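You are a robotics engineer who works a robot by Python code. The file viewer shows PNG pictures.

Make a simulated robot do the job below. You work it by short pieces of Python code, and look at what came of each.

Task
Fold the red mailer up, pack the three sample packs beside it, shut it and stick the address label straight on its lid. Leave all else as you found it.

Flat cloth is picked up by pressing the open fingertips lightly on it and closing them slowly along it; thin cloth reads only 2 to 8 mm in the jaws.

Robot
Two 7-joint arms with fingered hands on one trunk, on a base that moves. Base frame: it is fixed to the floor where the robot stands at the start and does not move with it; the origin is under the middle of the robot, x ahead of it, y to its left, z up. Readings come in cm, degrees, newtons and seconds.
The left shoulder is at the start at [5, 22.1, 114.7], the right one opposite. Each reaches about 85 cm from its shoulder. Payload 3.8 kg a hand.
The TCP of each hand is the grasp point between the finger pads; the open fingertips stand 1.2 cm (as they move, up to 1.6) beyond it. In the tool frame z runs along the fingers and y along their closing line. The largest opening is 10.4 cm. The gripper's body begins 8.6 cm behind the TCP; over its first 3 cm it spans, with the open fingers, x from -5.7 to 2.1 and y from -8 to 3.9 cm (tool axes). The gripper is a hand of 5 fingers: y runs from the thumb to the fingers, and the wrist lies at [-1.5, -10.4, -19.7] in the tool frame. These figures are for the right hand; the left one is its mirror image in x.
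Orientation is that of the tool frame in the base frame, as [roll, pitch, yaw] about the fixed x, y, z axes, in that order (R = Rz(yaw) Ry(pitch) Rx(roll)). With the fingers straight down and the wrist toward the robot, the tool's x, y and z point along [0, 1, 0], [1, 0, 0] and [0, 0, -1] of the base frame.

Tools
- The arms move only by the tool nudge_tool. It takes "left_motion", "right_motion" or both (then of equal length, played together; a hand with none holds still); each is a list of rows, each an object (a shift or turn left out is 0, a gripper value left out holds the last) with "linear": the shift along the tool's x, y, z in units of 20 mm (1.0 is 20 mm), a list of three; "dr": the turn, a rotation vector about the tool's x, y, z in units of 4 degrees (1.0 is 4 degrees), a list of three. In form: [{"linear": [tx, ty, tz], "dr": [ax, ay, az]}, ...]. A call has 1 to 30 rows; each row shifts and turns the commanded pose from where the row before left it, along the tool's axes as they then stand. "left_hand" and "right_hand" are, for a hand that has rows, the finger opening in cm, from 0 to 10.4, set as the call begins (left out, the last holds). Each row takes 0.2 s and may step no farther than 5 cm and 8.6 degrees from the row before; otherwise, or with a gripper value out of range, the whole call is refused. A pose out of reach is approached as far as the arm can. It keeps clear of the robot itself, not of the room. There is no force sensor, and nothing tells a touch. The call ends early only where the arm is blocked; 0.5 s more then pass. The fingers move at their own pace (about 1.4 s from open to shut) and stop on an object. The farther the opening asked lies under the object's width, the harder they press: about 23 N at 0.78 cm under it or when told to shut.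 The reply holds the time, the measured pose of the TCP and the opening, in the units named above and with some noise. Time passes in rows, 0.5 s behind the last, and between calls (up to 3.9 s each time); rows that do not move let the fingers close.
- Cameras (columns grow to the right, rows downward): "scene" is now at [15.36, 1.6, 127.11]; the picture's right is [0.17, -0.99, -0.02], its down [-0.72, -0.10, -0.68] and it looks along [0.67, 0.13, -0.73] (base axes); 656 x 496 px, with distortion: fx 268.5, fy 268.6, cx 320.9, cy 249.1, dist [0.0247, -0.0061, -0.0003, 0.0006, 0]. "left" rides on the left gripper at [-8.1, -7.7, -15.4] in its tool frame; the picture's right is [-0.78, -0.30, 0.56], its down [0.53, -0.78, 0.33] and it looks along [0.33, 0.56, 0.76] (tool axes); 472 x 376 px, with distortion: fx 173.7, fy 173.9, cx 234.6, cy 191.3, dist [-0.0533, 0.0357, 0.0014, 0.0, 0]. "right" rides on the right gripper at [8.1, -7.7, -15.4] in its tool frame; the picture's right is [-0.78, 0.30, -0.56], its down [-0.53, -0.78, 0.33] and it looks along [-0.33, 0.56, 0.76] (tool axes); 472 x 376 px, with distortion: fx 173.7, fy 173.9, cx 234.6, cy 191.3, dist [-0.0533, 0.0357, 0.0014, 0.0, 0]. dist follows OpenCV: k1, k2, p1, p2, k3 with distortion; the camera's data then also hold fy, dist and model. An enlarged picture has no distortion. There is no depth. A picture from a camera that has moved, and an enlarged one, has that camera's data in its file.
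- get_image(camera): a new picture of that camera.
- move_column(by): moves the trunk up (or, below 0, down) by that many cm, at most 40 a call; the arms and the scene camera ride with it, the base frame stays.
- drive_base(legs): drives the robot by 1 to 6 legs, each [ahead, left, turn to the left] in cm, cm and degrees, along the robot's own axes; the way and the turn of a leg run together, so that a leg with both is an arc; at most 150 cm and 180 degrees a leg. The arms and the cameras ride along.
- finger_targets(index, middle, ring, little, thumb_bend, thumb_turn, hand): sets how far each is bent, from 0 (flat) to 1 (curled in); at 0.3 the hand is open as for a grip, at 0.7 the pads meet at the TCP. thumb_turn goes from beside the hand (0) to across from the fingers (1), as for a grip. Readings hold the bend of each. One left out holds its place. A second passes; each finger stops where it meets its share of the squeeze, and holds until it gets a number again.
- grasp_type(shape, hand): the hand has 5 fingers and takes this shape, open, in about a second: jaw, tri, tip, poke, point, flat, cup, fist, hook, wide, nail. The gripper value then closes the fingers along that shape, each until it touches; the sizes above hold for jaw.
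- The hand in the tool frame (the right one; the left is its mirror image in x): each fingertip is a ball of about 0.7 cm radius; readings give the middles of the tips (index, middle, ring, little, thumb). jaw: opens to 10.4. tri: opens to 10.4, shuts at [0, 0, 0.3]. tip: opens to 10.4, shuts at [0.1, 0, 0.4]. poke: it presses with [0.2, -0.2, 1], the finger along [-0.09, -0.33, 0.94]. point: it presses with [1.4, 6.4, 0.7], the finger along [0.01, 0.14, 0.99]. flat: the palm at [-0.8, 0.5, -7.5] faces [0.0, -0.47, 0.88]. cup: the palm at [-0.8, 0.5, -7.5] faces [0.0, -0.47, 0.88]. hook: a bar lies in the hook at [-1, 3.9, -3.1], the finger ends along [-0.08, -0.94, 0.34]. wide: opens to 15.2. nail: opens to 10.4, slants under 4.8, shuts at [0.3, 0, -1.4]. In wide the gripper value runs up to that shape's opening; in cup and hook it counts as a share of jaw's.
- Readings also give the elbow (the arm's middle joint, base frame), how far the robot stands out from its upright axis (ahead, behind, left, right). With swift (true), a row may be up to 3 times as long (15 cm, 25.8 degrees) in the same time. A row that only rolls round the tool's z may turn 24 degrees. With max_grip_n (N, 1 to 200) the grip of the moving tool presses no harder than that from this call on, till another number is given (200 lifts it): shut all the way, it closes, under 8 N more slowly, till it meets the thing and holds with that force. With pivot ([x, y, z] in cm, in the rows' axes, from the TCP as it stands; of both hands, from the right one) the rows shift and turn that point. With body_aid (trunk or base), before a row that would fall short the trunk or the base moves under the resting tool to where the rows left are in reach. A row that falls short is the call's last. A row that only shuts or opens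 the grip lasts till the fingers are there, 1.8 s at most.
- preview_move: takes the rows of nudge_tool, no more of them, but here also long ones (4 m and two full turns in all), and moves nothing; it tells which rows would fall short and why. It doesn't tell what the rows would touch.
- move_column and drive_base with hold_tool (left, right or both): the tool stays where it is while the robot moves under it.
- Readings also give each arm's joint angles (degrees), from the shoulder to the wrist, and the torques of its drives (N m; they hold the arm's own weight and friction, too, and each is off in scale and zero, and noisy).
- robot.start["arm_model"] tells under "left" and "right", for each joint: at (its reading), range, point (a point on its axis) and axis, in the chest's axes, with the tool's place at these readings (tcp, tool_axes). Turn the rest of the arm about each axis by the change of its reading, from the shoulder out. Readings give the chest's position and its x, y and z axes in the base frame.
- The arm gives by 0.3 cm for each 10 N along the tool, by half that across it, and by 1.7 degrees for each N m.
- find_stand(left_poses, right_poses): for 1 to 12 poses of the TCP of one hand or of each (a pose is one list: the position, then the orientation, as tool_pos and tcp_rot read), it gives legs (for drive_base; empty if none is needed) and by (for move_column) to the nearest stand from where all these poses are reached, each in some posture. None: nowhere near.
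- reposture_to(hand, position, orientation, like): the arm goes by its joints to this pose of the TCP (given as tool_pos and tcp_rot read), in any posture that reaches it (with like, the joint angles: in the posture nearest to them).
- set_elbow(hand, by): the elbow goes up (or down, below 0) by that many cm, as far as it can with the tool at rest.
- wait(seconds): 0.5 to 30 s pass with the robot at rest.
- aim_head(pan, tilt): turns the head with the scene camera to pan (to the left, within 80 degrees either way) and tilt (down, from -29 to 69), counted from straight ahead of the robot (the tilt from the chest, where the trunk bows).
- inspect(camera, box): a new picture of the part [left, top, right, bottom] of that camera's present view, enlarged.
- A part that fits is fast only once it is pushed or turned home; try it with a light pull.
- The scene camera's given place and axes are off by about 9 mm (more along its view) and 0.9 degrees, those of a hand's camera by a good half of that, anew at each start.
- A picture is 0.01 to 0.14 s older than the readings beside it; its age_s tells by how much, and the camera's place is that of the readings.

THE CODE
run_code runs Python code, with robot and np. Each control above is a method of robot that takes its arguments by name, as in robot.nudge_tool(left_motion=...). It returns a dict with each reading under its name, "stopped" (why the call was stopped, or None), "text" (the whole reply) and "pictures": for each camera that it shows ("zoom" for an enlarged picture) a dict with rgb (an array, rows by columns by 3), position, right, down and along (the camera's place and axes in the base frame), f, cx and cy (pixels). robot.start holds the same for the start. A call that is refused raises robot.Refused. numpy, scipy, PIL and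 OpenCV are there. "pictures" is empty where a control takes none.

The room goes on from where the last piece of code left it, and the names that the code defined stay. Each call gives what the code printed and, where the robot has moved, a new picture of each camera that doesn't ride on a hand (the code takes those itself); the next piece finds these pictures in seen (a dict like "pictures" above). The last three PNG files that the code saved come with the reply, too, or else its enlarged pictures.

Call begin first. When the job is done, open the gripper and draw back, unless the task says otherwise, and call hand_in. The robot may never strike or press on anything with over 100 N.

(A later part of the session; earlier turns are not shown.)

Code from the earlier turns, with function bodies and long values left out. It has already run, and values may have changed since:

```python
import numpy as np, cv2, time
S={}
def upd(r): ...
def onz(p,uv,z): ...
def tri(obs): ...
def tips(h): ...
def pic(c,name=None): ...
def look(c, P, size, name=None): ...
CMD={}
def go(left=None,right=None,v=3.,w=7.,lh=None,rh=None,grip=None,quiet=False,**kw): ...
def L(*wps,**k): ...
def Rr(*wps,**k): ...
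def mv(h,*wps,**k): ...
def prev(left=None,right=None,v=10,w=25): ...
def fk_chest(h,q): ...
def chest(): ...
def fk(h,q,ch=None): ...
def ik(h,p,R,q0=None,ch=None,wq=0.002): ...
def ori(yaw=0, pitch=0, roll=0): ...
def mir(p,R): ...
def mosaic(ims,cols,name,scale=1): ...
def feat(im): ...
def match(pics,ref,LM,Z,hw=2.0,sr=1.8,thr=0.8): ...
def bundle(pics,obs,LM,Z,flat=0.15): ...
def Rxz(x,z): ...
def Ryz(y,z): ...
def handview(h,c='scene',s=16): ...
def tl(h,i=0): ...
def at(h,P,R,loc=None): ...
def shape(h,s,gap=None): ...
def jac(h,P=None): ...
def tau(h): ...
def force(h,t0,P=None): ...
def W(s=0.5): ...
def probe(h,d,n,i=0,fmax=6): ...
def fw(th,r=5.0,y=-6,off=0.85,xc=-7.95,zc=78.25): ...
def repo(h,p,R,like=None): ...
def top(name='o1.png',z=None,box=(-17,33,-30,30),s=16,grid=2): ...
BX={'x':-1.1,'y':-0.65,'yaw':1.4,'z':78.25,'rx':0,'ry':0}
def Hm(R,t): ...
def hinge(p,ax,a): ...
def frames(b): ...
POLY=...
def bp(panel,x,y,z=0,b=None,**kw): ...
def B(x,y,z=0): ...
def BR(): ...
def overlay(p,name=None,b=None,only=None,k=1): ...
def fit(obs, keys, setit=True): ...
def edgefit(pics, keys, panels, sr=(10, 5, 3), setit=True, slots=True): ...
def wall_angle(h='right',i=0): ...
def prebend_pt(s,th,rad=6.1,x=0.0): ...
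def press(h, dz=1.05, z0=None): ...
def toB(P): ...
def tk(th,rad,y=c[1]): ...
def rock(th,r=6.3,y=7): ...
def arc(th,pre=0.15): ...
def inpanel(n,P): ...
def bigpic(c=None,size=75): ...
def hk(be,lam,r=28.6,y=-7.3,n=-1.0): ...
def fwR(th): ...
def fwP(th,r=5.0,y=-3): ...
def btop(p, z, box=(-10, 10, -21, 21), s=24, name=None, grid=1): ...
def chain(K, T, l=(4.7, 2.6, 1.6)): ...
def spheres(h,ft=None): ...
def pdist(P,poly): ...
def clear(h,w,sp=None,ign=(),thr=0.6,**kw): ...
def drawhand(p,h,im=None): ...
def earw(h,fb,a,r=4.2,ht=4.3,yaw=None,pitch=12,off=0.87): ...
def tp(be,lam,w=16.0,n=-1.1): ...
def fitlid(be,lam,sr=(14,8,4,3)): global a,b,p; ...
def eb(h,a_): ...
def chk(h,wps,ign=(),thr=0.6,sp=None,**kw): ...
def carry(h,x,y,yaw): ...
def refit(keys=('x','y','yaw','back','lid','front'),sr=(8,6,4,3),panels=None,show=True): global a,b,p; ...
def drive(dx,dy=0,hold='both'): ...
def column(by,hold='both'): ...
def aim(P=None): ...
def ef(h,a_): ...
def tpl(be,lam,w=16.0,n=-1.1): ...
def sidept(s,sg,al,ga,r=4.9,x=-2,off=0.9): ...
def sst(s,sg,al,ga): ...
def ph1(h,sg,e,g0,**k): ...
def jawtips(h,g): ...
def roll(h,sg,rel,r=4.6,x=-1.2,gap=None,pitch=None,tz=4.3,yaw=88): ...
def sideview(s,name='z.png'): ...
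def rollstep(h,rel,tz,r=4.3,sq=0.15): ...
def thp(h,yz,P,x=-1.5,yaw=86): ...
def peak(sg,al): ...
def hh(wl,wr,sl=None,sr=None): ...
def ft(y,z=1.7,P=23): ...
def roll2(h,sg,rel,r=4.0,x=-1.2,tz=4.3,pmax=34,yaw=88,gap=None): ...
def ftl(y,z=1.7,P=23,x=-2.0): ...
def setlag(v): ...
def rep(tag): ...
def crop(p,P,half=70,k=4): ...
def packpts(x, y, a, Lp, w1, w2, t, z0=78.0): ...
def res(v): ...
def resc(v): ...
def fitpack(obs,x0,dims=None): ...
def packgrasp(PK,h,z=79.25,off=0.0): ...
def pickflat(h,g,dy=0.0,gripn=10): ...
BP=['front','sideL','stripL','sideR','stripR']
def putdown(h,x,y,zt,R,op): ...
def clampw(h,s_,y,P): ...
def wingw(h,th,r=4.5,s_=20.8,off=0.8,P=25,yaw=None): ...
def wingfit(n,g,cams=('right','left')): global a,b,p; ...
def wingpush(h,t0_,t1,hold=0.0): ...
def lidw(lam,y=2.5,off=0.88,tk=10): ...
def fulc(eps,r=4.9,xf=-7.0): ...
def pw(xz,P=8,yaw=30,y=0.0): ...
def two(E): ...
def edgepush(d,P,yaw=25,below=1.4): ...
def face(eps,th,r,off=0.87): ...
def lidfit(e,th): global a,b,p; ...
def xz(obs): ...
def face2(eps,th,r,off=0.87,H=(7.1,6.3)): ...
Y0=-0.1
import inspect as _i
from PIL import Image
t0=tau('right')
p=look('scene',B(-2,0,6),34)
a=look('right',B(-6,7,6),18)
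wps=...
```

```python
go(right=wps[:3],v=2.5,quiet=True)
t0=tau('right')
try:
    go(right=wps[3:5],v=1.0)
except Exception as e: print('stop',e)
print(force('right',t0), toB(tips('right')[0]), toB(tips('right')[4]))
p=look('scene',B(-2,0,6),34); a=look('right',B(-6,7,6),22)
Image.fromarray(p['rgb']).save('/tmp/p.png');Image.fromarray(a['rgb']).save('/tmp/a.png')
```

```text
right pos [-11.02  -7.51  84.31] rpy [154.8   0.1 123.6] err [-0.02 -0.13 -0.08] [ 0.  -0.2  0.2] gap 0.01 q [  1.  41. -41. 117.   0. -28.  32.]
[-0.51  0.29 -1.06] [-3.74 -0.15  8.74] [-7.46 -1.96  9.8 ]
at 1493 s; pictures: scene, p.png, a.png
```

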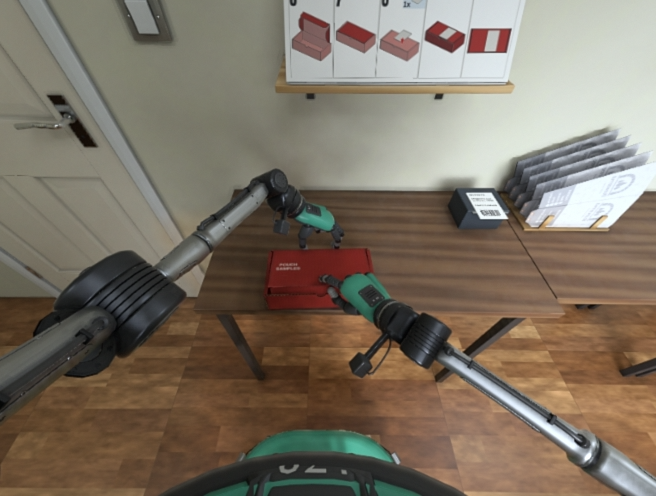

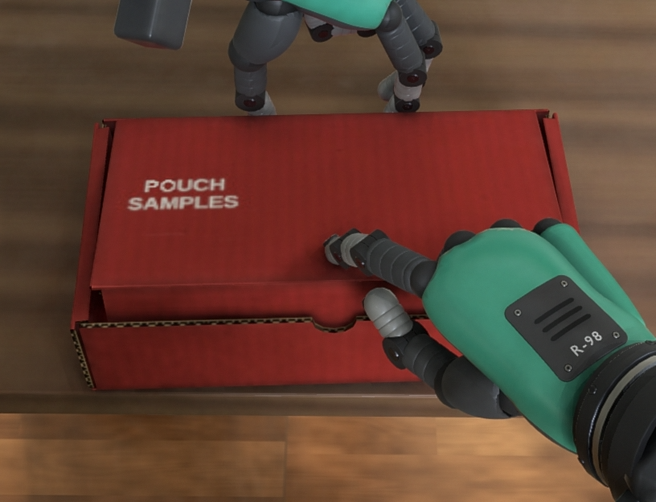

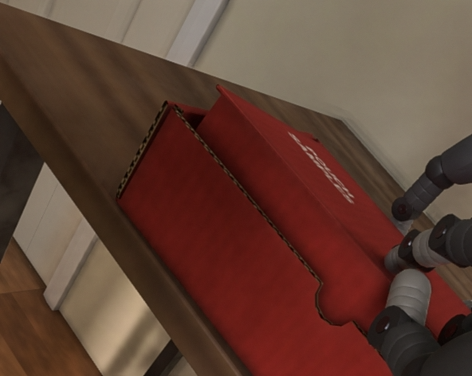

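```python
for z in (7.9,7.4,7.1,6.9):
    try:
        go(right=[pw((-3.9,z),P=25,yaw=32,y=Y0)],v=0.8,quiet=True)
    except Exception as e: print('stop',e); break
    f=force('right',t0); print(z,f, toB(tips('right')[0]))
    if abs(f[2])>10: break
p=look('scene',B(-2,0,6),34); a=look('right',B(-6,7,6),22); b=look('left',B(0,8,6),24)
Image.fromarray(p['rgb']).save('/tmp/p.png');Image.fromarray(a['rgb']).save('/tmp/a.png');Image.fromarray(b['rgb']).save('/tmp/b.png')
```

```text
7.9 [-2.67 -0.74  0.  ] [-4.06 -0.19  7.65]
7.4 [-3.15 -2.05  0.32] [-4.21 -0.32  7.4 ]
7.1 [-1.01  0.37 -1.38] [-4.19 -0.37  7.01]
6.9 [-1.2  -0.54 -0.47] [-4.1  -0.26  6.82]
at 1496 s; pictures: scene, p.png, a.png, b.png
```

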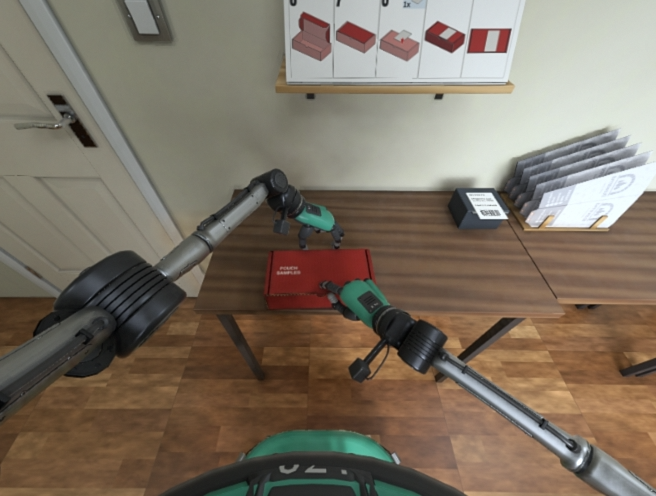

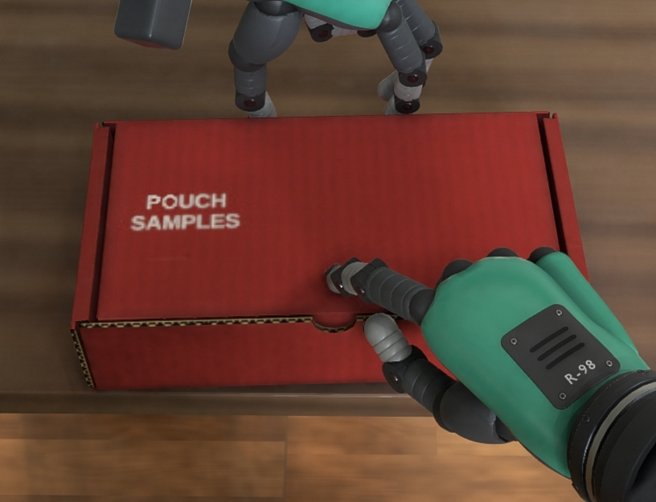

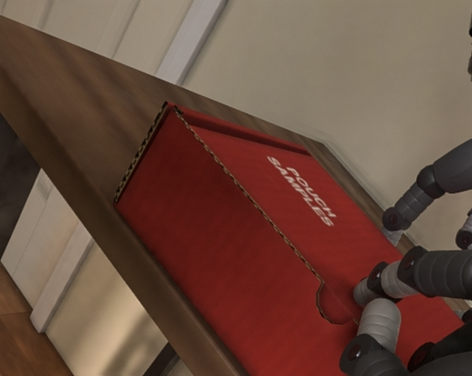

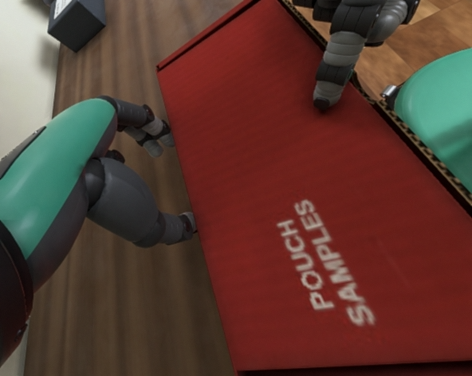

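```python
for z in (6.7,6.5,6.3):
    try:
        go(right=[pw((-3.9,z),P=25,yaw=32,y=Y0)],v=0.5,quiet=True)
    except Exception as e: print('stop',e); break
    f=force('right',t0); print(z,f, toB(tips('right')[0]))
    if abs(f[2])>6: break
p=look('scene',B(-2,0,6),34); a=look('right',B(-6,7,6),22); b=look('left',B(0,8,6),24)
Image.fromarray(p['rgb']).save('/tmp/p.png');Image.fromarray(a['rgb']).save('/tmp/a.png');Image.fromarray(b['rgb']).save('/tmp/b.png')
```

```text
6.7 [-1.23 -0.12 -0.92] [-4.07 -0.3   6.75]
6.5 [-1.63 -0.07 -1.05] [-3.92 -0.25  6.6 ]
6.3 [-0.23  1.89 -3.48] [-4.02 -0.18  6.38]
at 1498 s; pictures: scene, p.png, a.png, b.png
```

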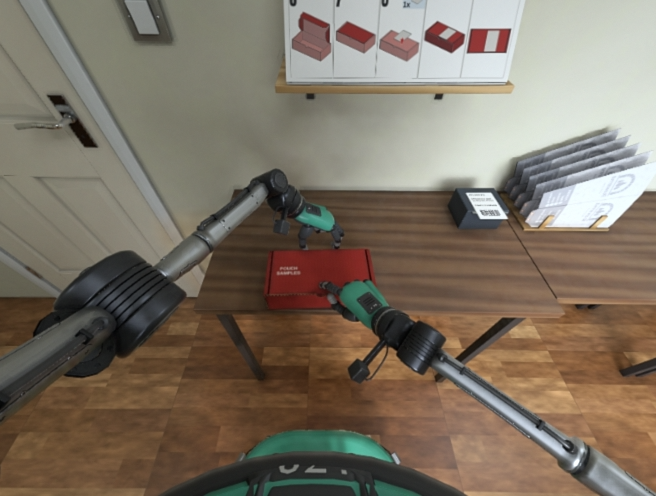

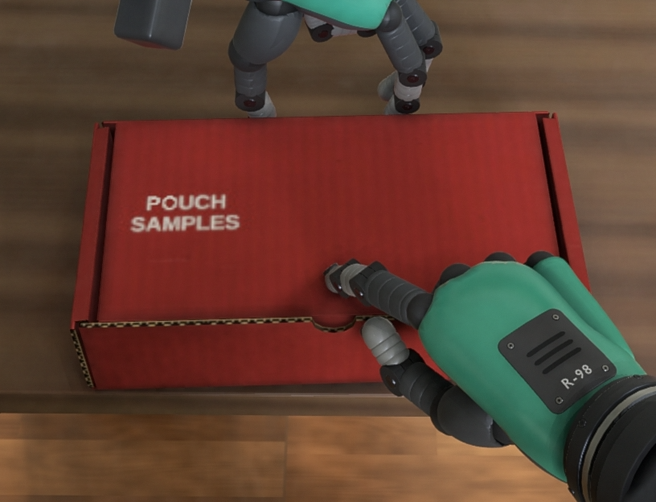

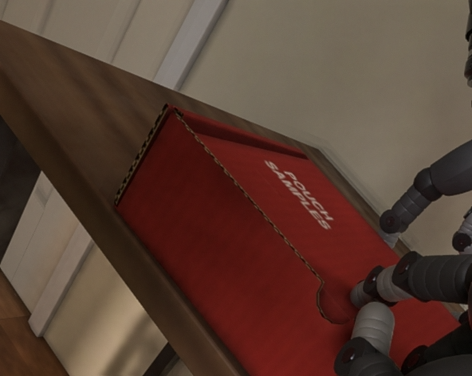

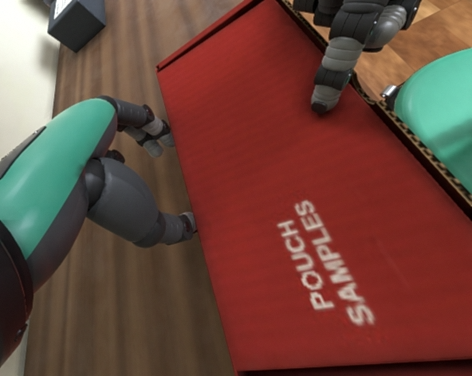

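```python
upd(robot.wait(seconds=20))
go(right=[pw((-3.9,8.0),P=25,yaw=32,y=Y0),pw((-4.5,11.0),P=25,yaw=32,y=Y0)],v=1.5)
upd(robot.wait(seconds=3))
p=look('scene',B(-2,0,6),34); a=look('right',B(-4,7,6),24); b=look('left',B(0,8,6),24)
Image.fromarray(p['rgb']).save('/tmp/p.png');Image.fromarray(a['rgb']).save('/tmp/a.png');Image.fromarray(b['rgb']).save('/tmp/b.png')
```

```text
right pos [-11.88  -7.67  86.68] rpy [155.1   0.1 123.5] err [-0.08 -0.27  0.09] [-0.1  0.   0.1] gap 0.02 q [  1.  43. -41. 122.   0. -32.  33.]
at 1522 s; pictures: scene, p.png, a.png, b.png
```

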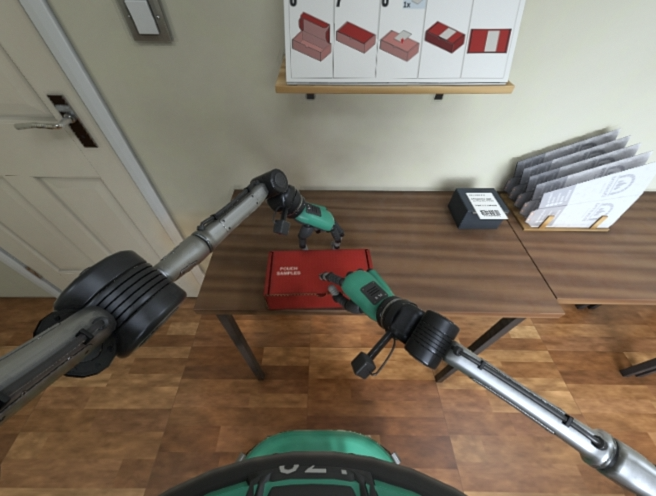

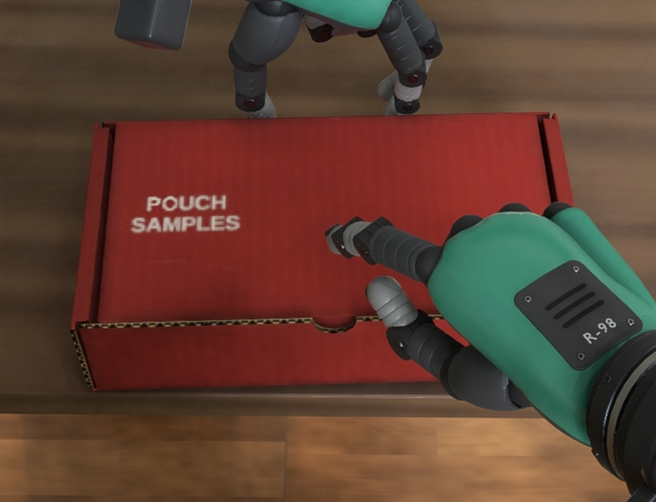

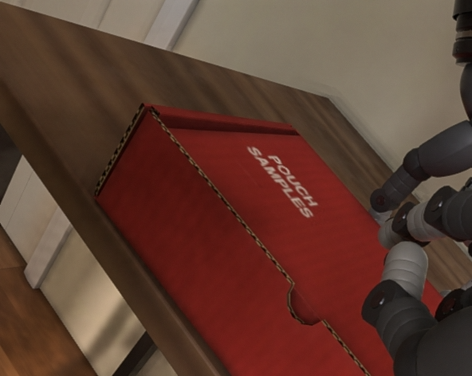

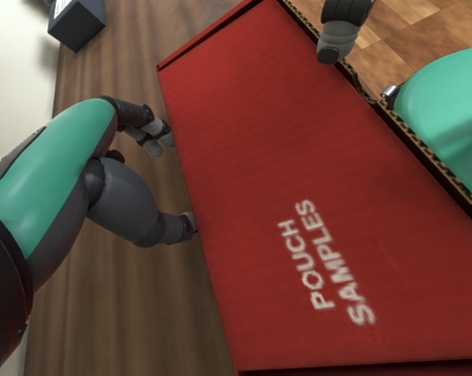

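```python
BX.update(lid=180-BX['back']+1.5,tuck=85)
Pl,Rl=CMD['left']
wl=[(Pl+[1.2,0,0.3],Rl),(Pl+[1.2,0,6],Rl),(Pl+[-1,6,12],Rl),(Pl+[-4,16,14],Rl)]
print(prev(left=wl))
wr=[pw((-8.5,10),P=25,yaw=32,y=0),pw((-8.3,3.8),P=25,yaw=32,y=0)]
chk('right',wr); print(prev(right=wr+[pw((-2.5,3.8),P=25,yaw=32,y=0)]))
print(clear('right',pw((-7.2,3.8),P=25,yaw=32,y=0),thr=1.2))
```

```text
every row is in reach
left fingertips at the last pose, as now bent (base frame): [[46.2, 32.8, 97.5], [47.7, 33.7, 97.6], [47.0, 38.3, 103.5], [47.9, 39.0, 104.2], [43.3, 39.8, 97.6]]
None
every row is in reach
right fingertips at the last pose, as now bent (base frame): [[44.6, 18.7, 82.0], [41.5, 10.1, 84.3], [42.5, 8.9, 84.6], [43.3, 8.0, 85.0], [41.9, 15.6, 83.1]]
None
index3/front -0.2 index2/front 0.8 index3/tuck 0.9
at 1522 s; pictures: scene
```

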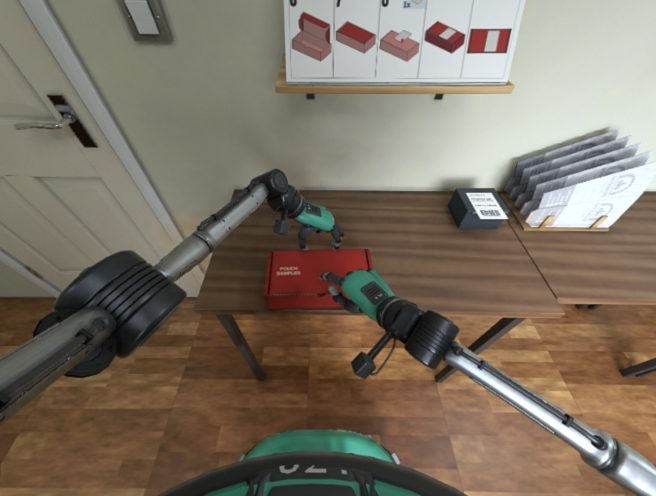

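```python
go(left=wl[:1],v=1.5,quiet=True); go(left=wl[1:],v=5)
go(right=wr,v=3,quiet=True)
t0=tau('right')
go(right=[pw((-7.3,3.8),P=25,yaw=32,y=0),pw((-2.3,3.8),P=25,yaw=32,y=0)],v=1.2); print(force('right',t0))
go(right=[pw((-4.0,4.0),P=25,yaw=32,y=0),pw((-5,12),P=25,yaw=32,y=-6),pw((-5,14),P=25,yaw=32,y=-20)],v=5)
p=look('scene',B(4,0,6),36); Image.fromarray(p['rgb']).save('/tmp/p.png')
```

```text
left pos [ 0.81 13.25 97.57] rpy [179.9  -0.2   7.5] err [-0.18  0.   -0.42] [-0.1 -0.  -0.1] gap 6.01 q [ 48.  33. -33.  81.  79. -86. -56.]
right pos [-9.52 -7.45 79.28] rpy [155.1   0.  123.6] err [ 0.09 -0.2  -0.11] [-0.1  0.1  0.2] gap 9.59 q [  3.  36. -44. 106.  -3. -21.  33.]
[ 5.93  0.22 -0.59]
right pos [-12.02 -27.57  89.37] rpy [154.9   0.1 123.6] err [-0.2  -0.25 -0.22] [-0.  -0.1  0.2] gap 0.02 q [-35.  78.  -1. 121.   7.  -1.  52.]
at 1530 s; pictures: scene, p.png
```

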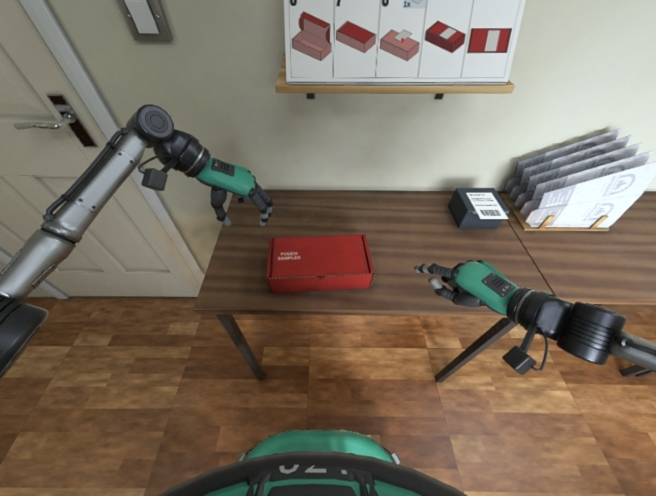

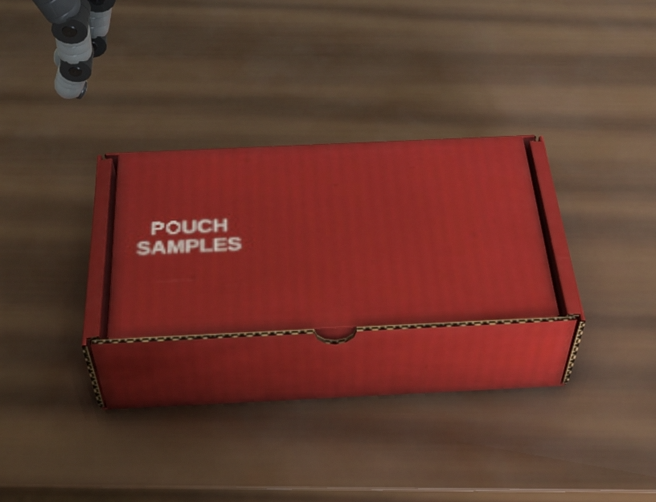

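```python
r=robot.inspect(camera='scene',box=[370,0,530,100]); Image.fromarray(r['pictures']['zoom']['rgb']).save('/tmp/p.png')
p=look('scene',np.array([20,-51,84.0]),22); Image.fromarray(p['rgb']).save('/tmp/a.png')
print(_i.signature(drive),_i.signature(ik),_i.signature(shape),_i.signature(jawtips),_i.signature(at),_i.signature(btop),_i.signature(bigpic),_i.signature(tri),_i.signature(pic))
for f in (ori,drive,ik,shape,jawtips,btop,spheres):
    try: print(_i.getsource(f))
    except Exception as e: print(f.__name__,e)
```

```text
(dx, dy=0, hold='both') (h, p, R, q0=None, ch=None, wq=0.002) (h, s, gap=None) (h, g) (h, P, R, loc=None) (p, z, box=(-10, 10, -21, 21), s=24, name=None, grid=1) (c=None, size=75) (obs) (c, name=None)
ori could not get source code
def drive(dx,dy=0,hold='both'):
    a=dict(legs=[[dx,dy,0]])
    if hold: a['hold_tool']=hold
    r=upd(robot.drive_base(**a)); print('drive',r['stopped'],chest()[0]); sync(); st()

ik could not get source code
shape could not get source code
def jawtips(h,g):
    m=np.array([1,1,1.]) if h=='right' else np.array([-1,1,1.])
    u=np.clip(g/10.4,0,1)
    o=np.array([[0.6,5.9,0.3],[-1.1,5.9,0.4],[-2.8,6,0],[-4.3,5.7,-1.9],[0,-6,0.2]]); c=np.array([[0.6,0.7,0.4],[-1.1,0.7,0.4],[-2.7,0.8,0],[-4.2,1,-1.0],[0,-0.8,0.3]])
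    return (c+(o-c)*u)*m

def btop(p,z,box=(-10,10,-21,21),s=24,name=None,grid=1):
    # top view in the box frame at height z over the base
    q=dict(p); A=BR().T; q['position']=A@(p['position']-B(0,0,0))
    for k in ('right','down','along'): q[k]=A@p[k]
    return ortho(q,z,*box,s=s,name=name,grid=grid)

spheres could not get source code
at 1530 s; pictures: p.png, a.png
```

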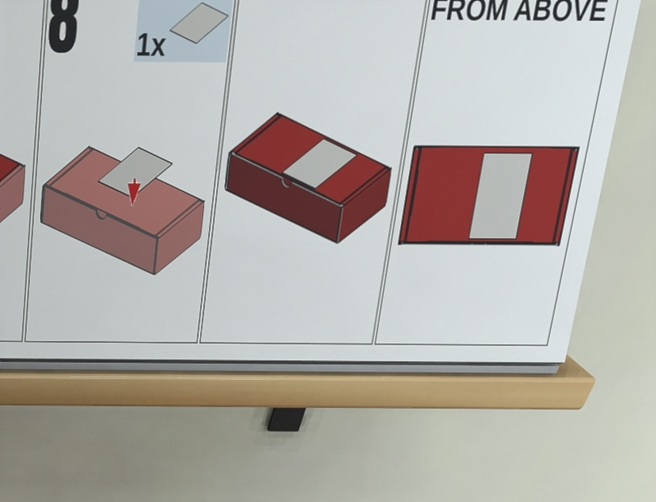

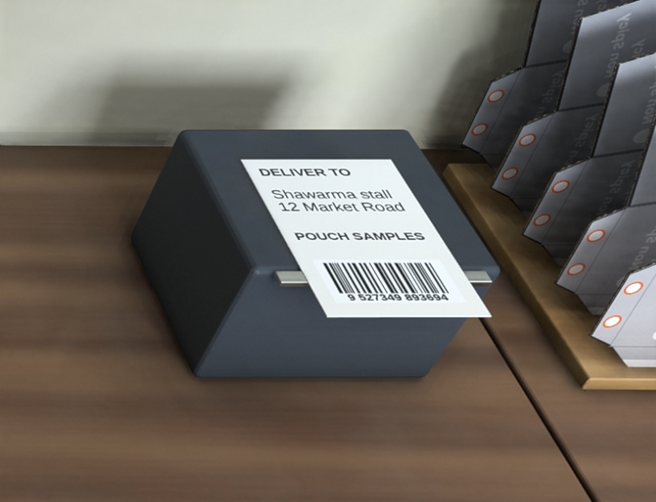

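```python
r=robot.inspect(camera='scene',box=[460,22,520,67]); zp=r['pictures']['zoom']; Image.fromarray(zp['rgb']).save('/tmp/p.png')
r=robot.inspect(camera='scene',box=[415,15,475,60]); Image.fromarray(r['pictures']['zoom']['rgb']).save('/tmp/a.png')
```

```text
at 1530 s; pictures: p.png, a.png
```

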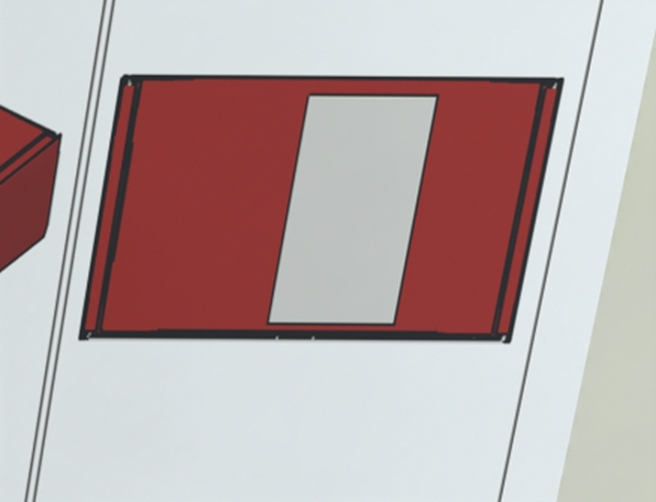

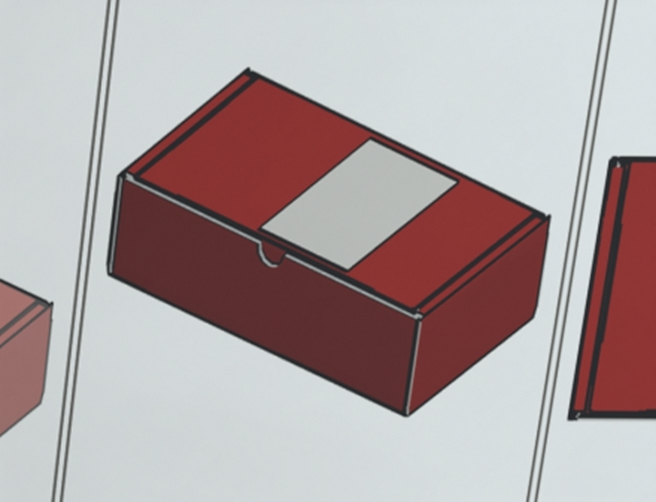

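```python
import cv2
print({k:np.round(v,2).tolist() for k,v in POLY.items() if k in('lid','base','bottom','stripL','front','back')})
src=np.float32([[123,75.5],[563,79],[510,342],[80,339]])
for Wd,Dp in [(26.0,13.0)]:
    dst=np.float32([[Dp/2,Wd/2],[Dp/2,-Wd/2],[-Dp/2,-Wd/2],[-Dp/2,Wd/2]])
    H=cv2.getPerspectiveTransform(src,dst)
    q=cv2.perspectiveTransform(np.float32([[[308.5,95],[438,96],[394.5,324.5],[268,323.5],[277,338],[313,338],[142,80],[539,83]]]),H)[0]; print(q, q[:4].mean(0))
print(BP)
BX['x']+=4.8
p=look('scene',B(0,0,5),36)
edgefit([p],['x','y','yaw'],['front','stripL','stripR'],sr=(10,6,4,3))
print(BX)
Image.fromarray(overlay(p,only=['front','stripL','stripR','lid','back'])['rgb'] if isinstance(overlay(p,only=['front']),dict) else np.array(overlay(p,only=['front','stripL','stripR','lid','back']))).save('/tmp/p.png')
```

```text
{'base': [[-6.45, -12.85], [6.45, -12.85], [6.45, 12.85], [-6.45, 12.85]], 'front': [[-6.45, -12.55], [-12.75, -12.55], [-12.75, -1.0], [-11.6, 0.0], [-12.75, 1.0], [-12.75, 12.55], [-6.45, 12.55]], 'back': [[6.45, -12.55], [12.75, -12.55], [12.75, 12.55], [6.45, 12.55]], 'lid': [[12.75, -11.75], [25.2, -11.75], [25.2, 11.75], [12.75, 11.75]], 'stripL': [[-6.15, 19.15], [-6.15, 19.9], [6.15, 19.9], [6.15, 19.15]]}
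[[  5.63   1.86]
 [  5.63  -5.81]
 [ -5.66  -5.82]
 [ -5.65   1.83]
 [ -6.38   1.12]
 [ -6.37  -1.05]
 [  6.29  11.84]
 [  6.3  -11.63]] [-0.01 -1.99]
['front', 'sideL', 'stripL', 'sideR', 'stripR']
{'x': 1.72, 'y': -2.53, 'yaw': 3.52} n 69 med px 0.81
{'x': np.float64(1.7161449611426725), 'y': np.float64(-2.530176106969563), 'yaw': np.float64(3.5229854707562054), 'z': 78.25, 'rx': 0, 'ry': 0, 'front': 89, 'back': 84, 'lid': 97.5, 'tuck': 85, 'wingL': 94, 'wingR': 95, 'earFL': 90, 'earFR': 89, 'earBL': 96, 'earBR': 94, 'sideL': 90, 'sideR': 90, 'stripL': 90, 'stripR': 88, 'innerL': 90, 'innerR': 92}
at 1530 s; pictures: p.png
```

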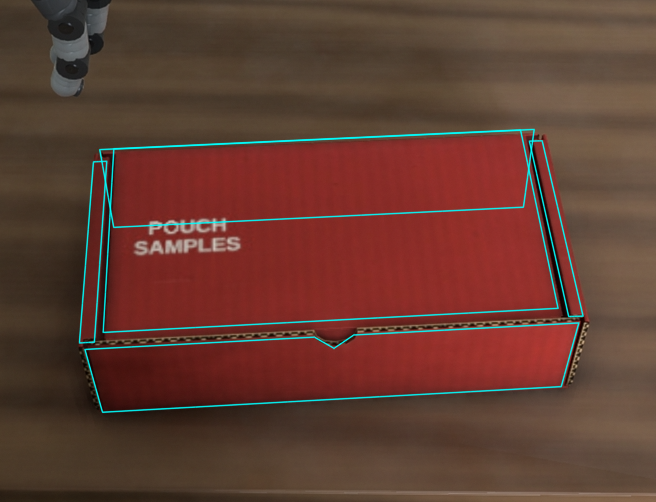

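```python
print(chest()[0], S['right_elbow'] if 'right_elbow' in S else [k for k in S])
drive(0,-22,hold=None)
print(robot.start['arm_model']['right'])
```

```text
[-53.43  -2.2  126.  ] [20.83, -43.62, 119.5]
drive None [-53.55 -24.01 125.99]
left pos [ 0.94 -9.08 97.63] rpy [179.9  -0.1   7.1] err [0. 0. 0.] [0. 0. 0.] gap 6.01 q [ 48.  33. -33.  81.  79. -86. -56.]
right pos [-12.27 -49.94  89.46] rpy [155.1   0.2 123.1] err [0. 0. 0.] [0. 0. 0.] gap 0.02 q [-35.  78.  -2. 121.   7.  -2.  52.]
{'at': [37.05, 13.36, -10.3, 126.2, 12.77, -115.14, 17.81], 'range': [[-66.0, 170.0], [-23.0, 147.0], [-147.0, 147.0], [2.0, 144.0], [-164.0, 164.0], [-115.0, 115.0], [-172.0, 172.0]], 'point': [[3.97, -15.21, 0.02], [3.97, -22.11, 0.02], [9.1, -24.14, -6.78], [23.49, -28.35, -20.99], [29.53, -25.69, -12.31], [36.38, -19.52, 7.99], [40.28, -19.52, 4.11]], 'axis': [[0.0, -1.0, 0.0], [-0.798, 0.0, -0.6027], [0.5864, -0.2311, -0.7764], [0.0056, -0.9573, 0.2892], [0.3074, 0.2768, 0.9104], [0.2158, -0.9521, 0.2167], [0.7084, 0.0, -0.7058]], 'slides': [False, False, False, False, False, False, False], 'tcp': [49.51, -18.02, -10.06], 'tool_axes': [[0.0, 1.0, 0.0], [0.99, 0.0, 0.141], [0.141, 0.0, -0.99]]}
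at 1532 s; pictures: scene
```

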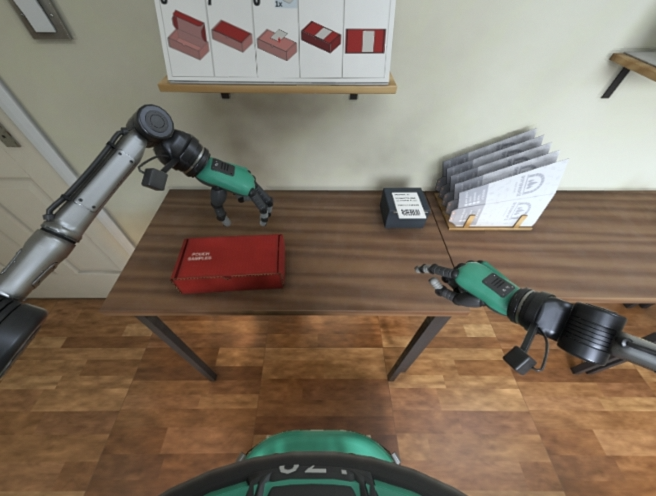

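```python
R65=ori(0,65); print(R65)
w1=(np.array([-2,-51.3,93.0]),R65); w2=(np.array([10,-51.3,86.5]),R65); w3=(np.array([15.3,-51.3,85.6]),R65)
print(prev(right=[w1,w2,w3]))
for w in (w1,w2,w3): print(ik('right',*w))
C,r_,N=spheres('right')
for n in dict.fromkeys(N):
    idx=[i for i,k in enumerate(N) if k==n]; print(n,C[idx[0]],C[idx[-1]],r_[idx[0]])
```

```text
[[ 0.    0.42  0.91]
 [ 1.    0.    0.  ]
 [ 0.    0.91 -0.42]]
every row is in reach
right fingertips at the last pose, as now bent (base frame): [[83.8, -16.2, 91.3], [77.0, -21.4, 87.4], [77.1, -23.0, 87.3], [77.1, -24.3, 87.5], [80.1, -17.2, 89.5]]
None
(array([-16.8 ,   7.44,   5.19, 103.72,  -3.64,  17.4 ,  12.74]), np.float64(0.001431189396660659))
(array([10.83,  8.54, -1.14, 64.55,  2.42, 29.18,  6.55]), np.float64(0.002236761487770719))
(array([25.88,  8.2 , -4.39, 42.57,  3.7 , 36.29,  6.13]), np.float64(0.004280783094138869))
index1 [ 1.4  2.9 -8.3] [ 1.42  4.69 -3.96] 1.0
index2 [ 1.42  4.69 -3.96] [ 1.43  5.69 -1.55] 0.85
index3 [ 1.43  5.69 -1.55] [ 1.44  6.32 -0.02] 0.72
palm [ 1.4  2.4 -8.5] [ -4.28  -4.5  -11.8 ] 1.25
middle1 [-0.7  3.3 -8.2] [-0.84  2.21 -3.63] 1.0
middle2 [-0.84  2.21 -3.63] [-0.91 -0.32 -4.23] 0.85
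middle3 [-0.91 -0.32 -4.23] [-0.96 -0.7  -5.78] 0.72
ring1 [-2.8  2.9 -8.3] [-2.63  1.69 -3.76] 1.0
ring2 [-2.63  1.69 -3.76] [-2.54 -0.77 -4.6 ] 0.85
ring3 [-2.54 -0.77 -4.6 ] [-2.48 -0.97 -6.16] 0.72
little1 [-4.8  2.5 -8.6] [-4.2   1.3  -4.06] 1.0
little2 [-4.2   1.3  -4.06] [-3.86 -1.1  -5.07] 0.85
little3 [-3.86 -1.1  -5.07] [-3.66 -1.05 -6.67] 0.72
thumb1 [ 1.  -2.6 -9.6] [ 1.37 -2.09 -5.84] 1.5
thumb2 [ 1.37 -2.09 -5.84] [ 1.71  0.19 -3.08] 1.0
thumb3 [ 1.71  0.19 -3.08] [ 1.85  3.1  -2.68] 0.85
wrist [ -1.5  -6.5 -14.5] [ -1.5 -10.4 -19.7] 3.6
wrist6 [ -1.5 -10.4 -19.7] [ -1.5 -10.4 -19.7] 5.5
cam [  8.6  -8.5 -16.5] [  1.  -9. -18.] 2.6
at 1532 s; pictures: scene
```

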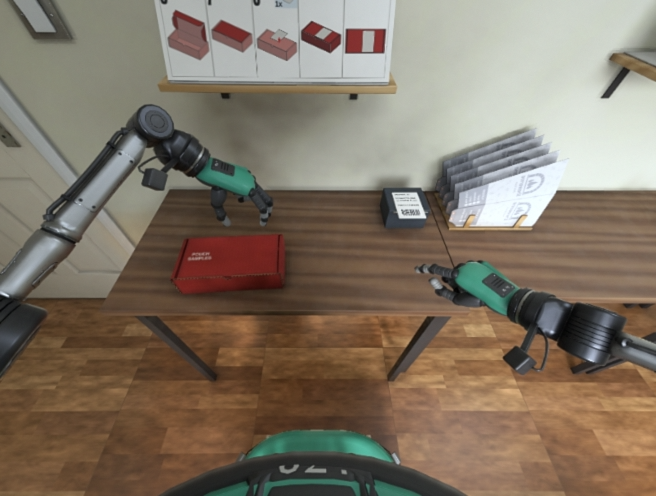

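```python
R62=ori(0,62)
w1=(np.array([-2,-51.3,93.0]),R62)
go(right=[w1],v=5,w=14)
shape('right','jaw',0.0)
print(S['right_fingertips'])
C,r_,N=spheres('right')
for n in dict.fromkeys(N):
    idx=[i for i,k in enumerate(N) if k==n]; print(n,C[idx[0]],C[idx[-1]],r_[idx[0]])
p=look('scene',np.array([-4,-51,93.0]),24); Image.fromarray(p['rgb']).save('/tmp/p.png')
a=pic('right'); Image.fromarray(a['rgb']).save('/tmp/a.png')
b=look('left',np.array([-4,-51,93.0]),24); Image.fromarray(b['rgb']).save('/tmp/b.png')
```

```text
Traceback (most recent call last):
  File "code255", line 3, in <module>
    go(right=[w1],v=5,w=14)
    ~~^^^^^^^^^^^^^^^^^^^^^
Refused: row 1 steps farther than a row can; nothing moved
at 1532 s; pictures: scene
```

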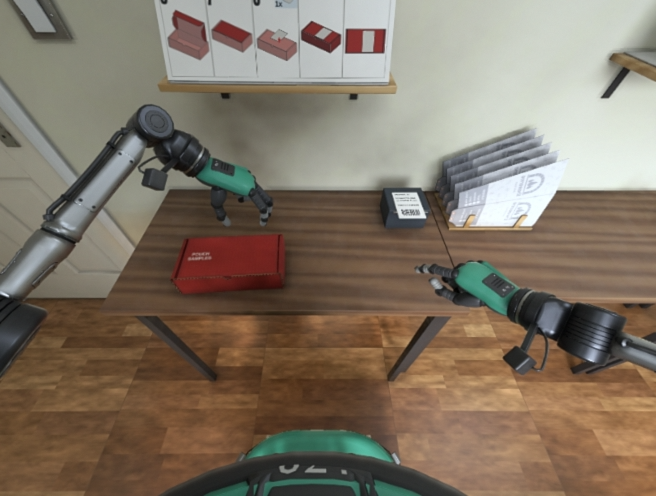

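```python
go(right=[w1],v=2.5,w=6)
shape('right','jaw',0.0)
print(S['right_fingertips'])
C,r_,N=spheres('right')
for n in dict.fromkeys(N):
    idx=[i for i,k in enumerate(N) if k==n]; print(n,C[idx[0]],C[idx[-1]],r_[idx[0]])
p=look('scene',np.array([-4,-51,93.0]),24); Image.fromarray(p['rgb']).save('/tmp/p.png')
a=pic('right'); Image.fromarray(a['rgb']).save('/tmp/a.png')
b=look('left',np.array([-4,-51,93.0]),24); Image.fromarray(b['rgb']).save('/tmp/b.png')
```

```text
right pos [ -2.07 -50.98  92.96] rpy [117.8  -0.1  90.2] err [-0.07  0.32 -0.04] [ 0.1 -0.2  0.2] gap 0.02 q [-17.   5.   6. 107. -18.  13.  25.]
right jaw [[0.61, 0.46, 0.4], [-1.05, 0.18, 0.39], [-2.69, 0.35, -0.02], [-4.3, 0.58, -1.22], [-0.11, -0.18, 0.04]] 0.01
[[0.61, 0.46, 0.4], [-1.05, 0.18, 0.39], [-2.69, 0.35, -0.02], [-4.3, 0.58, -1.22], [-0.11, -0.18, 0.04]]
index1 [ 1.4  2.9 -8.3] [ 0.98  1.63 -3.77] 1.0
index2 [ 0.98  1.63 -3.77] [ 0.75  0.93 -1.27] 0.85
index3 [ 0.75  0.93 -1.27] [0.61 0.46 0.4 ] 0.72
palm [ 1.4  2.4 -8.5] [ -4.28  -4.5  -11.8 ] 1.25
middle1 [-0.7  3.3 -8.2] [-0.88  1.7  -3.78] 1.0
middle2 [-0.88  1.7  -3.78] [-0.99  0.81 -1.34] 0.85
middle3 [-0.99  0.81 -1.34] [-1.05  0.18  0.39] 0.72
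ring1 [-2.8  2.9 -8.3] [-2.74  2.47 -3.62] 1.0
ring2 [-2.74  2.47 -3.62] [-2.71  1.36 -1.27] 0.85
ring3 [-2.71  1.36 -1.27] [-2.69  0.35 -0.02] 0.72
little1 [-4.8  2.5 -8.6] [-4.54  3.49 -4.  ] 1.0
little2 [-4.54  3.49 -4.  ] [-4.39  2.04 -1.85] 0.85
little3 [-4.39  2.04 -1.85] [-4.3   0.58 -1.22] 0.72
thumb1 [ 1.  -2.6 -9.6] [ 0.62 -2.68 -5.89] 1.5
thumb2 [ 0.62 -2.68 -5.89] [ 0.17 -1.72 -2.03] 1.0
thumb3 [ 0.17 -1.72 -2.03] [-0.11 -0.18  0.04] 0.85
wrist [ -1.5  -6.5 -14.5] [ -1.5 -10.4 -19.7] 3.6
wrist6 [ -1.5 -10.4 -19.7] [ -1.5 -10.4 -19.7] 5.5
cam [  8.6  -8.5 -16.5] [  1.  -9. -18.] 2.6
at 1540 s; pictures: scene, p.png, a.png, b.png
```

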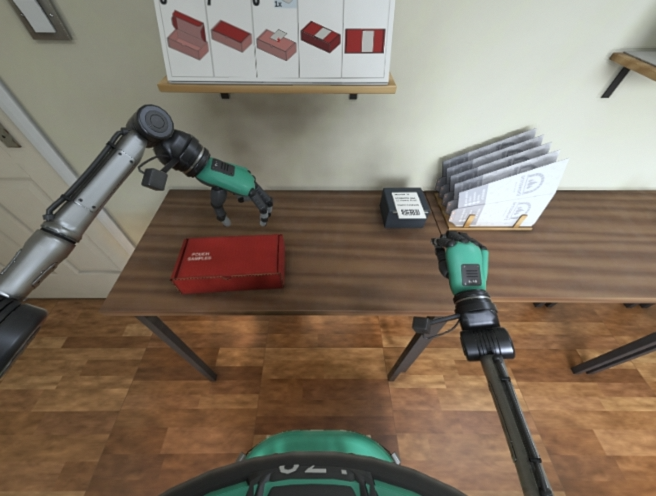

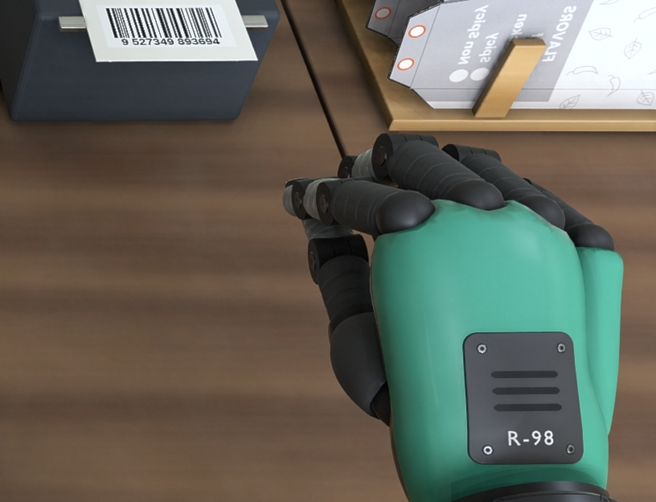

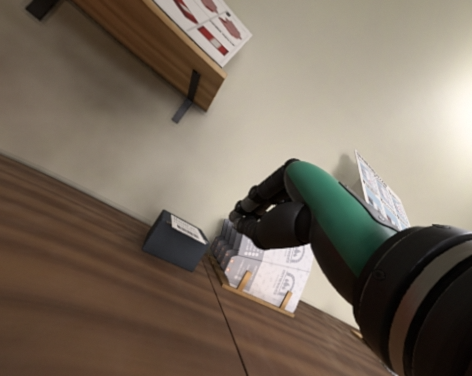

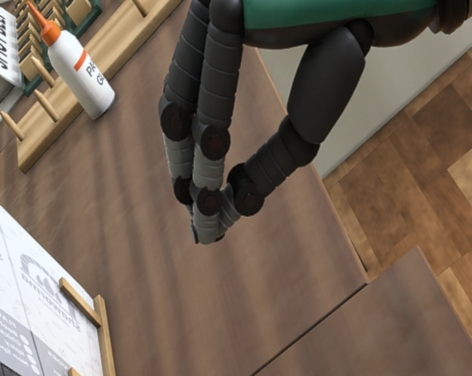

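```python
shape('right','tri',3.0)
R65=ori(0,65)
go(right=[(np.array([7,-51.3,90.0]),R65)],v=2.0,w=5)
LC=np.array([19,-51.3,85.5])
p=look('scene',LC,20); a=look('right',LC,20); b=look('left',LC,20)
Image.fromarray(p['rgb']).save('/tmp/p.png');Image.fromarray(a['rgb']).save('/tmp/a.png');Image.fromarray(b['rgb']).save('/tmp/b.png')
print(p['position'],a['position'],b['position'])
```

```text
right tri [[0.81, 2.17, 0.48], [-0.87, 2.2, 0.41], [-2.47, -0.69, -5.59], [-3.71, -0.78, -6.18], [0.05, -2.3, 0.31]] 2.96
right pos [  7.13 -51.34  89.93] rpy [114.9  -0.2  90.2] err [ 0.13 -0.04 -0.07] [ 0.2 -0.1  0.2] gap 2.96 q [  2.   4.   7.  81. -17.  22.  21.]
[-40.95 -24.82 137.81] [-10.9  -42.56  89.  ] [ -8.33  -2.42 113.45]
at 1546 s; pictures: scene, p.png, a.png, b.png
```

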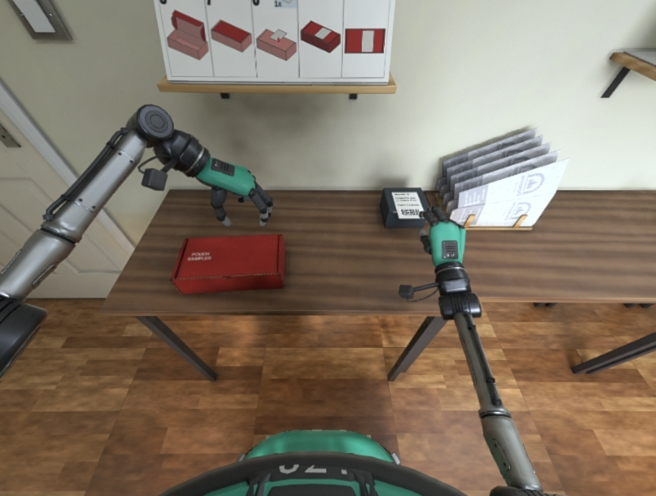

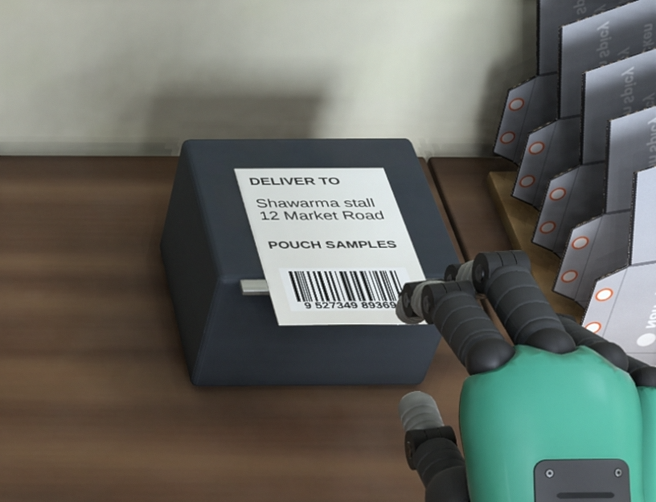

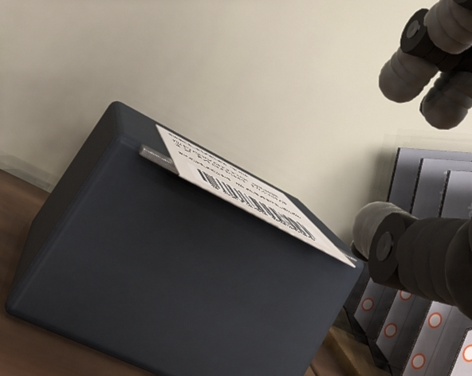

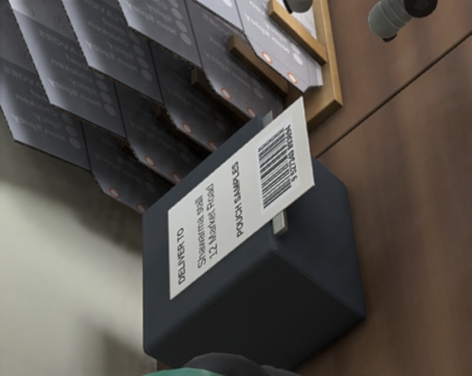

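```python
cs={'NL':[(p,(278,325.5)),(a,(181,176)),(b,(315,184))],
    'FL':[(p,(234.5,169)),(a,(156,124)),(b,(170,299))],
    'FR':[(p,(384.5,168)),(a,(283,192)),(b,(168.5,210))],
    'NR':[(a,(356,267)),(b,(302,95))]}
for k,v in cs.items():
    print(k,tri(v),'|',[onz(q,uv,85.55)[:2] for q,uv in v])
print('bar',tri([(p,(243,292)),(b,(286,231))]), tri([(p,(241,280)),(b,(274,235))]))
print(tips('right'))
```

```text
NL (array([ 13.84, -47.62,  85.47]), [0.14, 0.1, 0.19]) | [array([ 13.94, -47.61]), array([ 13.71, -47.67]), array([ 13.56, -47.17])]
FL (array([ 25.28, -47.61,  85.52]), [0.13, 0.06, 0.18]) | [array([ 25.45, -47.68]), array([ 25.59, -47.66]), array([ 24.99, -47.27])]
FR (array([ 25.22, -55.2 ,  85.56]), [0.16, 0.09, 0.24]) | [array([ 25.47, -55.36]), array([ 26.26, -55.55]), array([ 24.9 , -54.76])]
NR (array([ 13.7 , -55.17,  85.48]), [0.12, 0.12]) | [array([ 13.9 , -55.35]), array([ 13.59, -54.8 ])]
bar (array([ 16.59, -46.56,  85.  ]), [0.18, 0.18]) (array([ 17.2 , -46.53,  85.25]), [0.15, 0.15])
[[  8.48 -50.53  91.7 ]
 [  8.43 -52.21  91.75]
 [  1.78 -53.83  91.65]
 [  1.21 -55.07  91.81]
 [  6.44 -51.28  87.71]]
at 1546 s; pictures: none, as the robot has not moved
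```

```python
R67=ori(0,67)
w=[(np.array([9,-51.4,87.0]),R67),(np.array([10.5,-51.4,85.7]),R67)]
print(prev(right=w+[(np.array([14.7,-51.4,85.7]),R67)]))
go(right=w,v=1.0,w=3)
a=look('right',np.array([14,-51.4,85.5]),14); b=look('left',np.array([0,-51,84]),40); p=look('scene',np.array([3,-51,84]),40)
Image.fromarray(p['rgb']).save('/tmp/p.png');Image.fromarray(a['rgb']).save('/tmp/a.png');Image.fromarray(b['rgb']).save('/tmp/b.png')
```

```text
every row is in reach
right fingertips at the last pose, as now bent (base frame): [[82.2, -17.6, 87.6], [82.8, -19.2, 87.6], [77.2, -23.1, 87.2], [77.0, -24.4, 87.4], [80.7, -19.0, 83.5]]
None
right pos [ 10.45 -51.3   85.72] rpy [113.   -0.2  89.8] err [-0.05  0.1   0.02] [ 0.2 -0.  -0.2] gap 2.96 q [ 14.   2.   9.  59. -17.  35.  16.]
at 1547 s; pictures: scene, p.png, a.png, b.png
```

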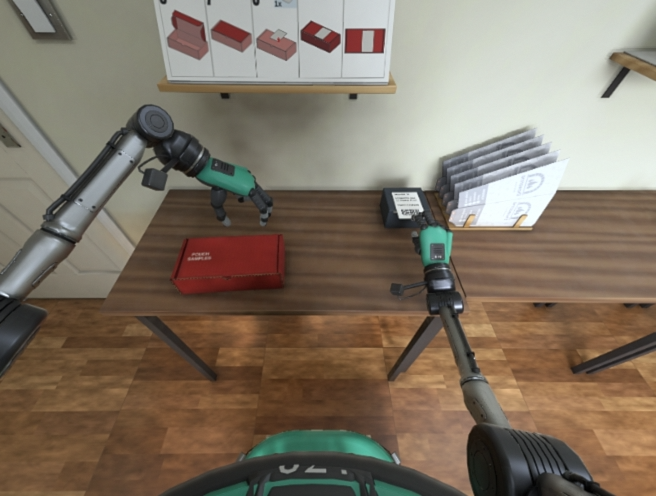

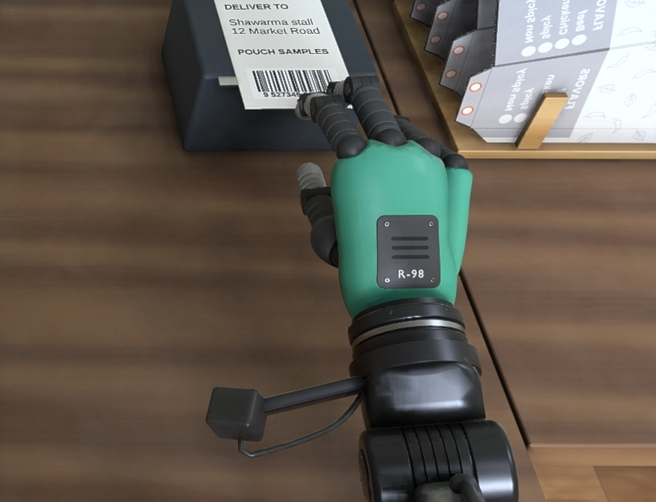

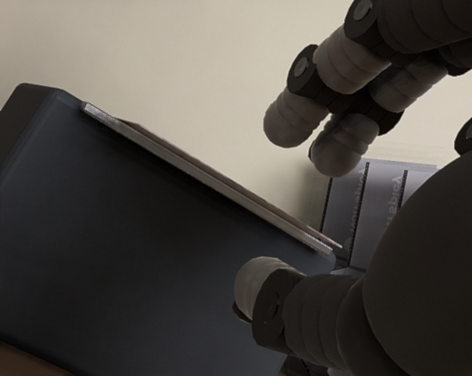

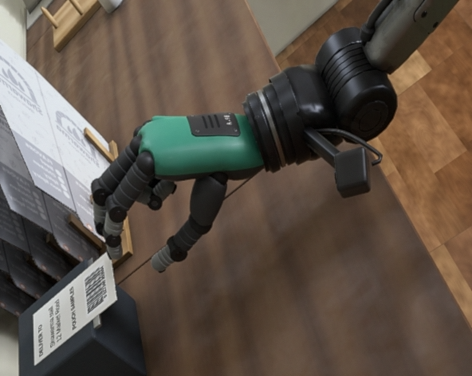

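```python
t0=tau('right')
go(right=[(np.array([14.7,-51.4,85.7]),R67)],v=0.6,w=3); print(force('right',t0))
go(right=[CMD['right']],rh=1.6,grip=6)
print(tips('right'))
LP=np.array([15.5,-51.4,85.5])
a=look('right',LP,12); b=look('left',LP,14); p=look('scene',LP+[3,0,0],18)
Image.fromarray(p['rgb']).save('/tmp/p.png');Image.fromarray(a['rgb']).save('/tmp/a.png');Image.fromarray(b['rgb']).save('/tmp/b.png')
```

```text
right pos [ 14.57 -51.16  85.52] rpy [113.1  -0.1  89.7] err [-0.13  0.24 -0.18] [ 0.1  0.1 -0.3] gap 2.96 q [ 25.   2.  10.  44. -16.  39.  14.]
[ 5.66  0.24 -0.66]
right pos [ 14.56 -51.14  85.54] rpy [113.1  -0.2  89.8] err [-0.14  0.26 -0.16] [ 0.2  0.1 -0.2] gap 1.64 q [ 25.   2.  10.  44. -16.  39.  14.]
[[ 15.46 -50.35  86.67]
 [ 15.59 -52.06  86.75]
 [  9.14 -53.6   87.09]
 [  8.53 -54.71  87.22]
 [ 14.17 -51.11  84.09]]
at 1550 s; pictures: scene, p.png, a.png, b.png
```

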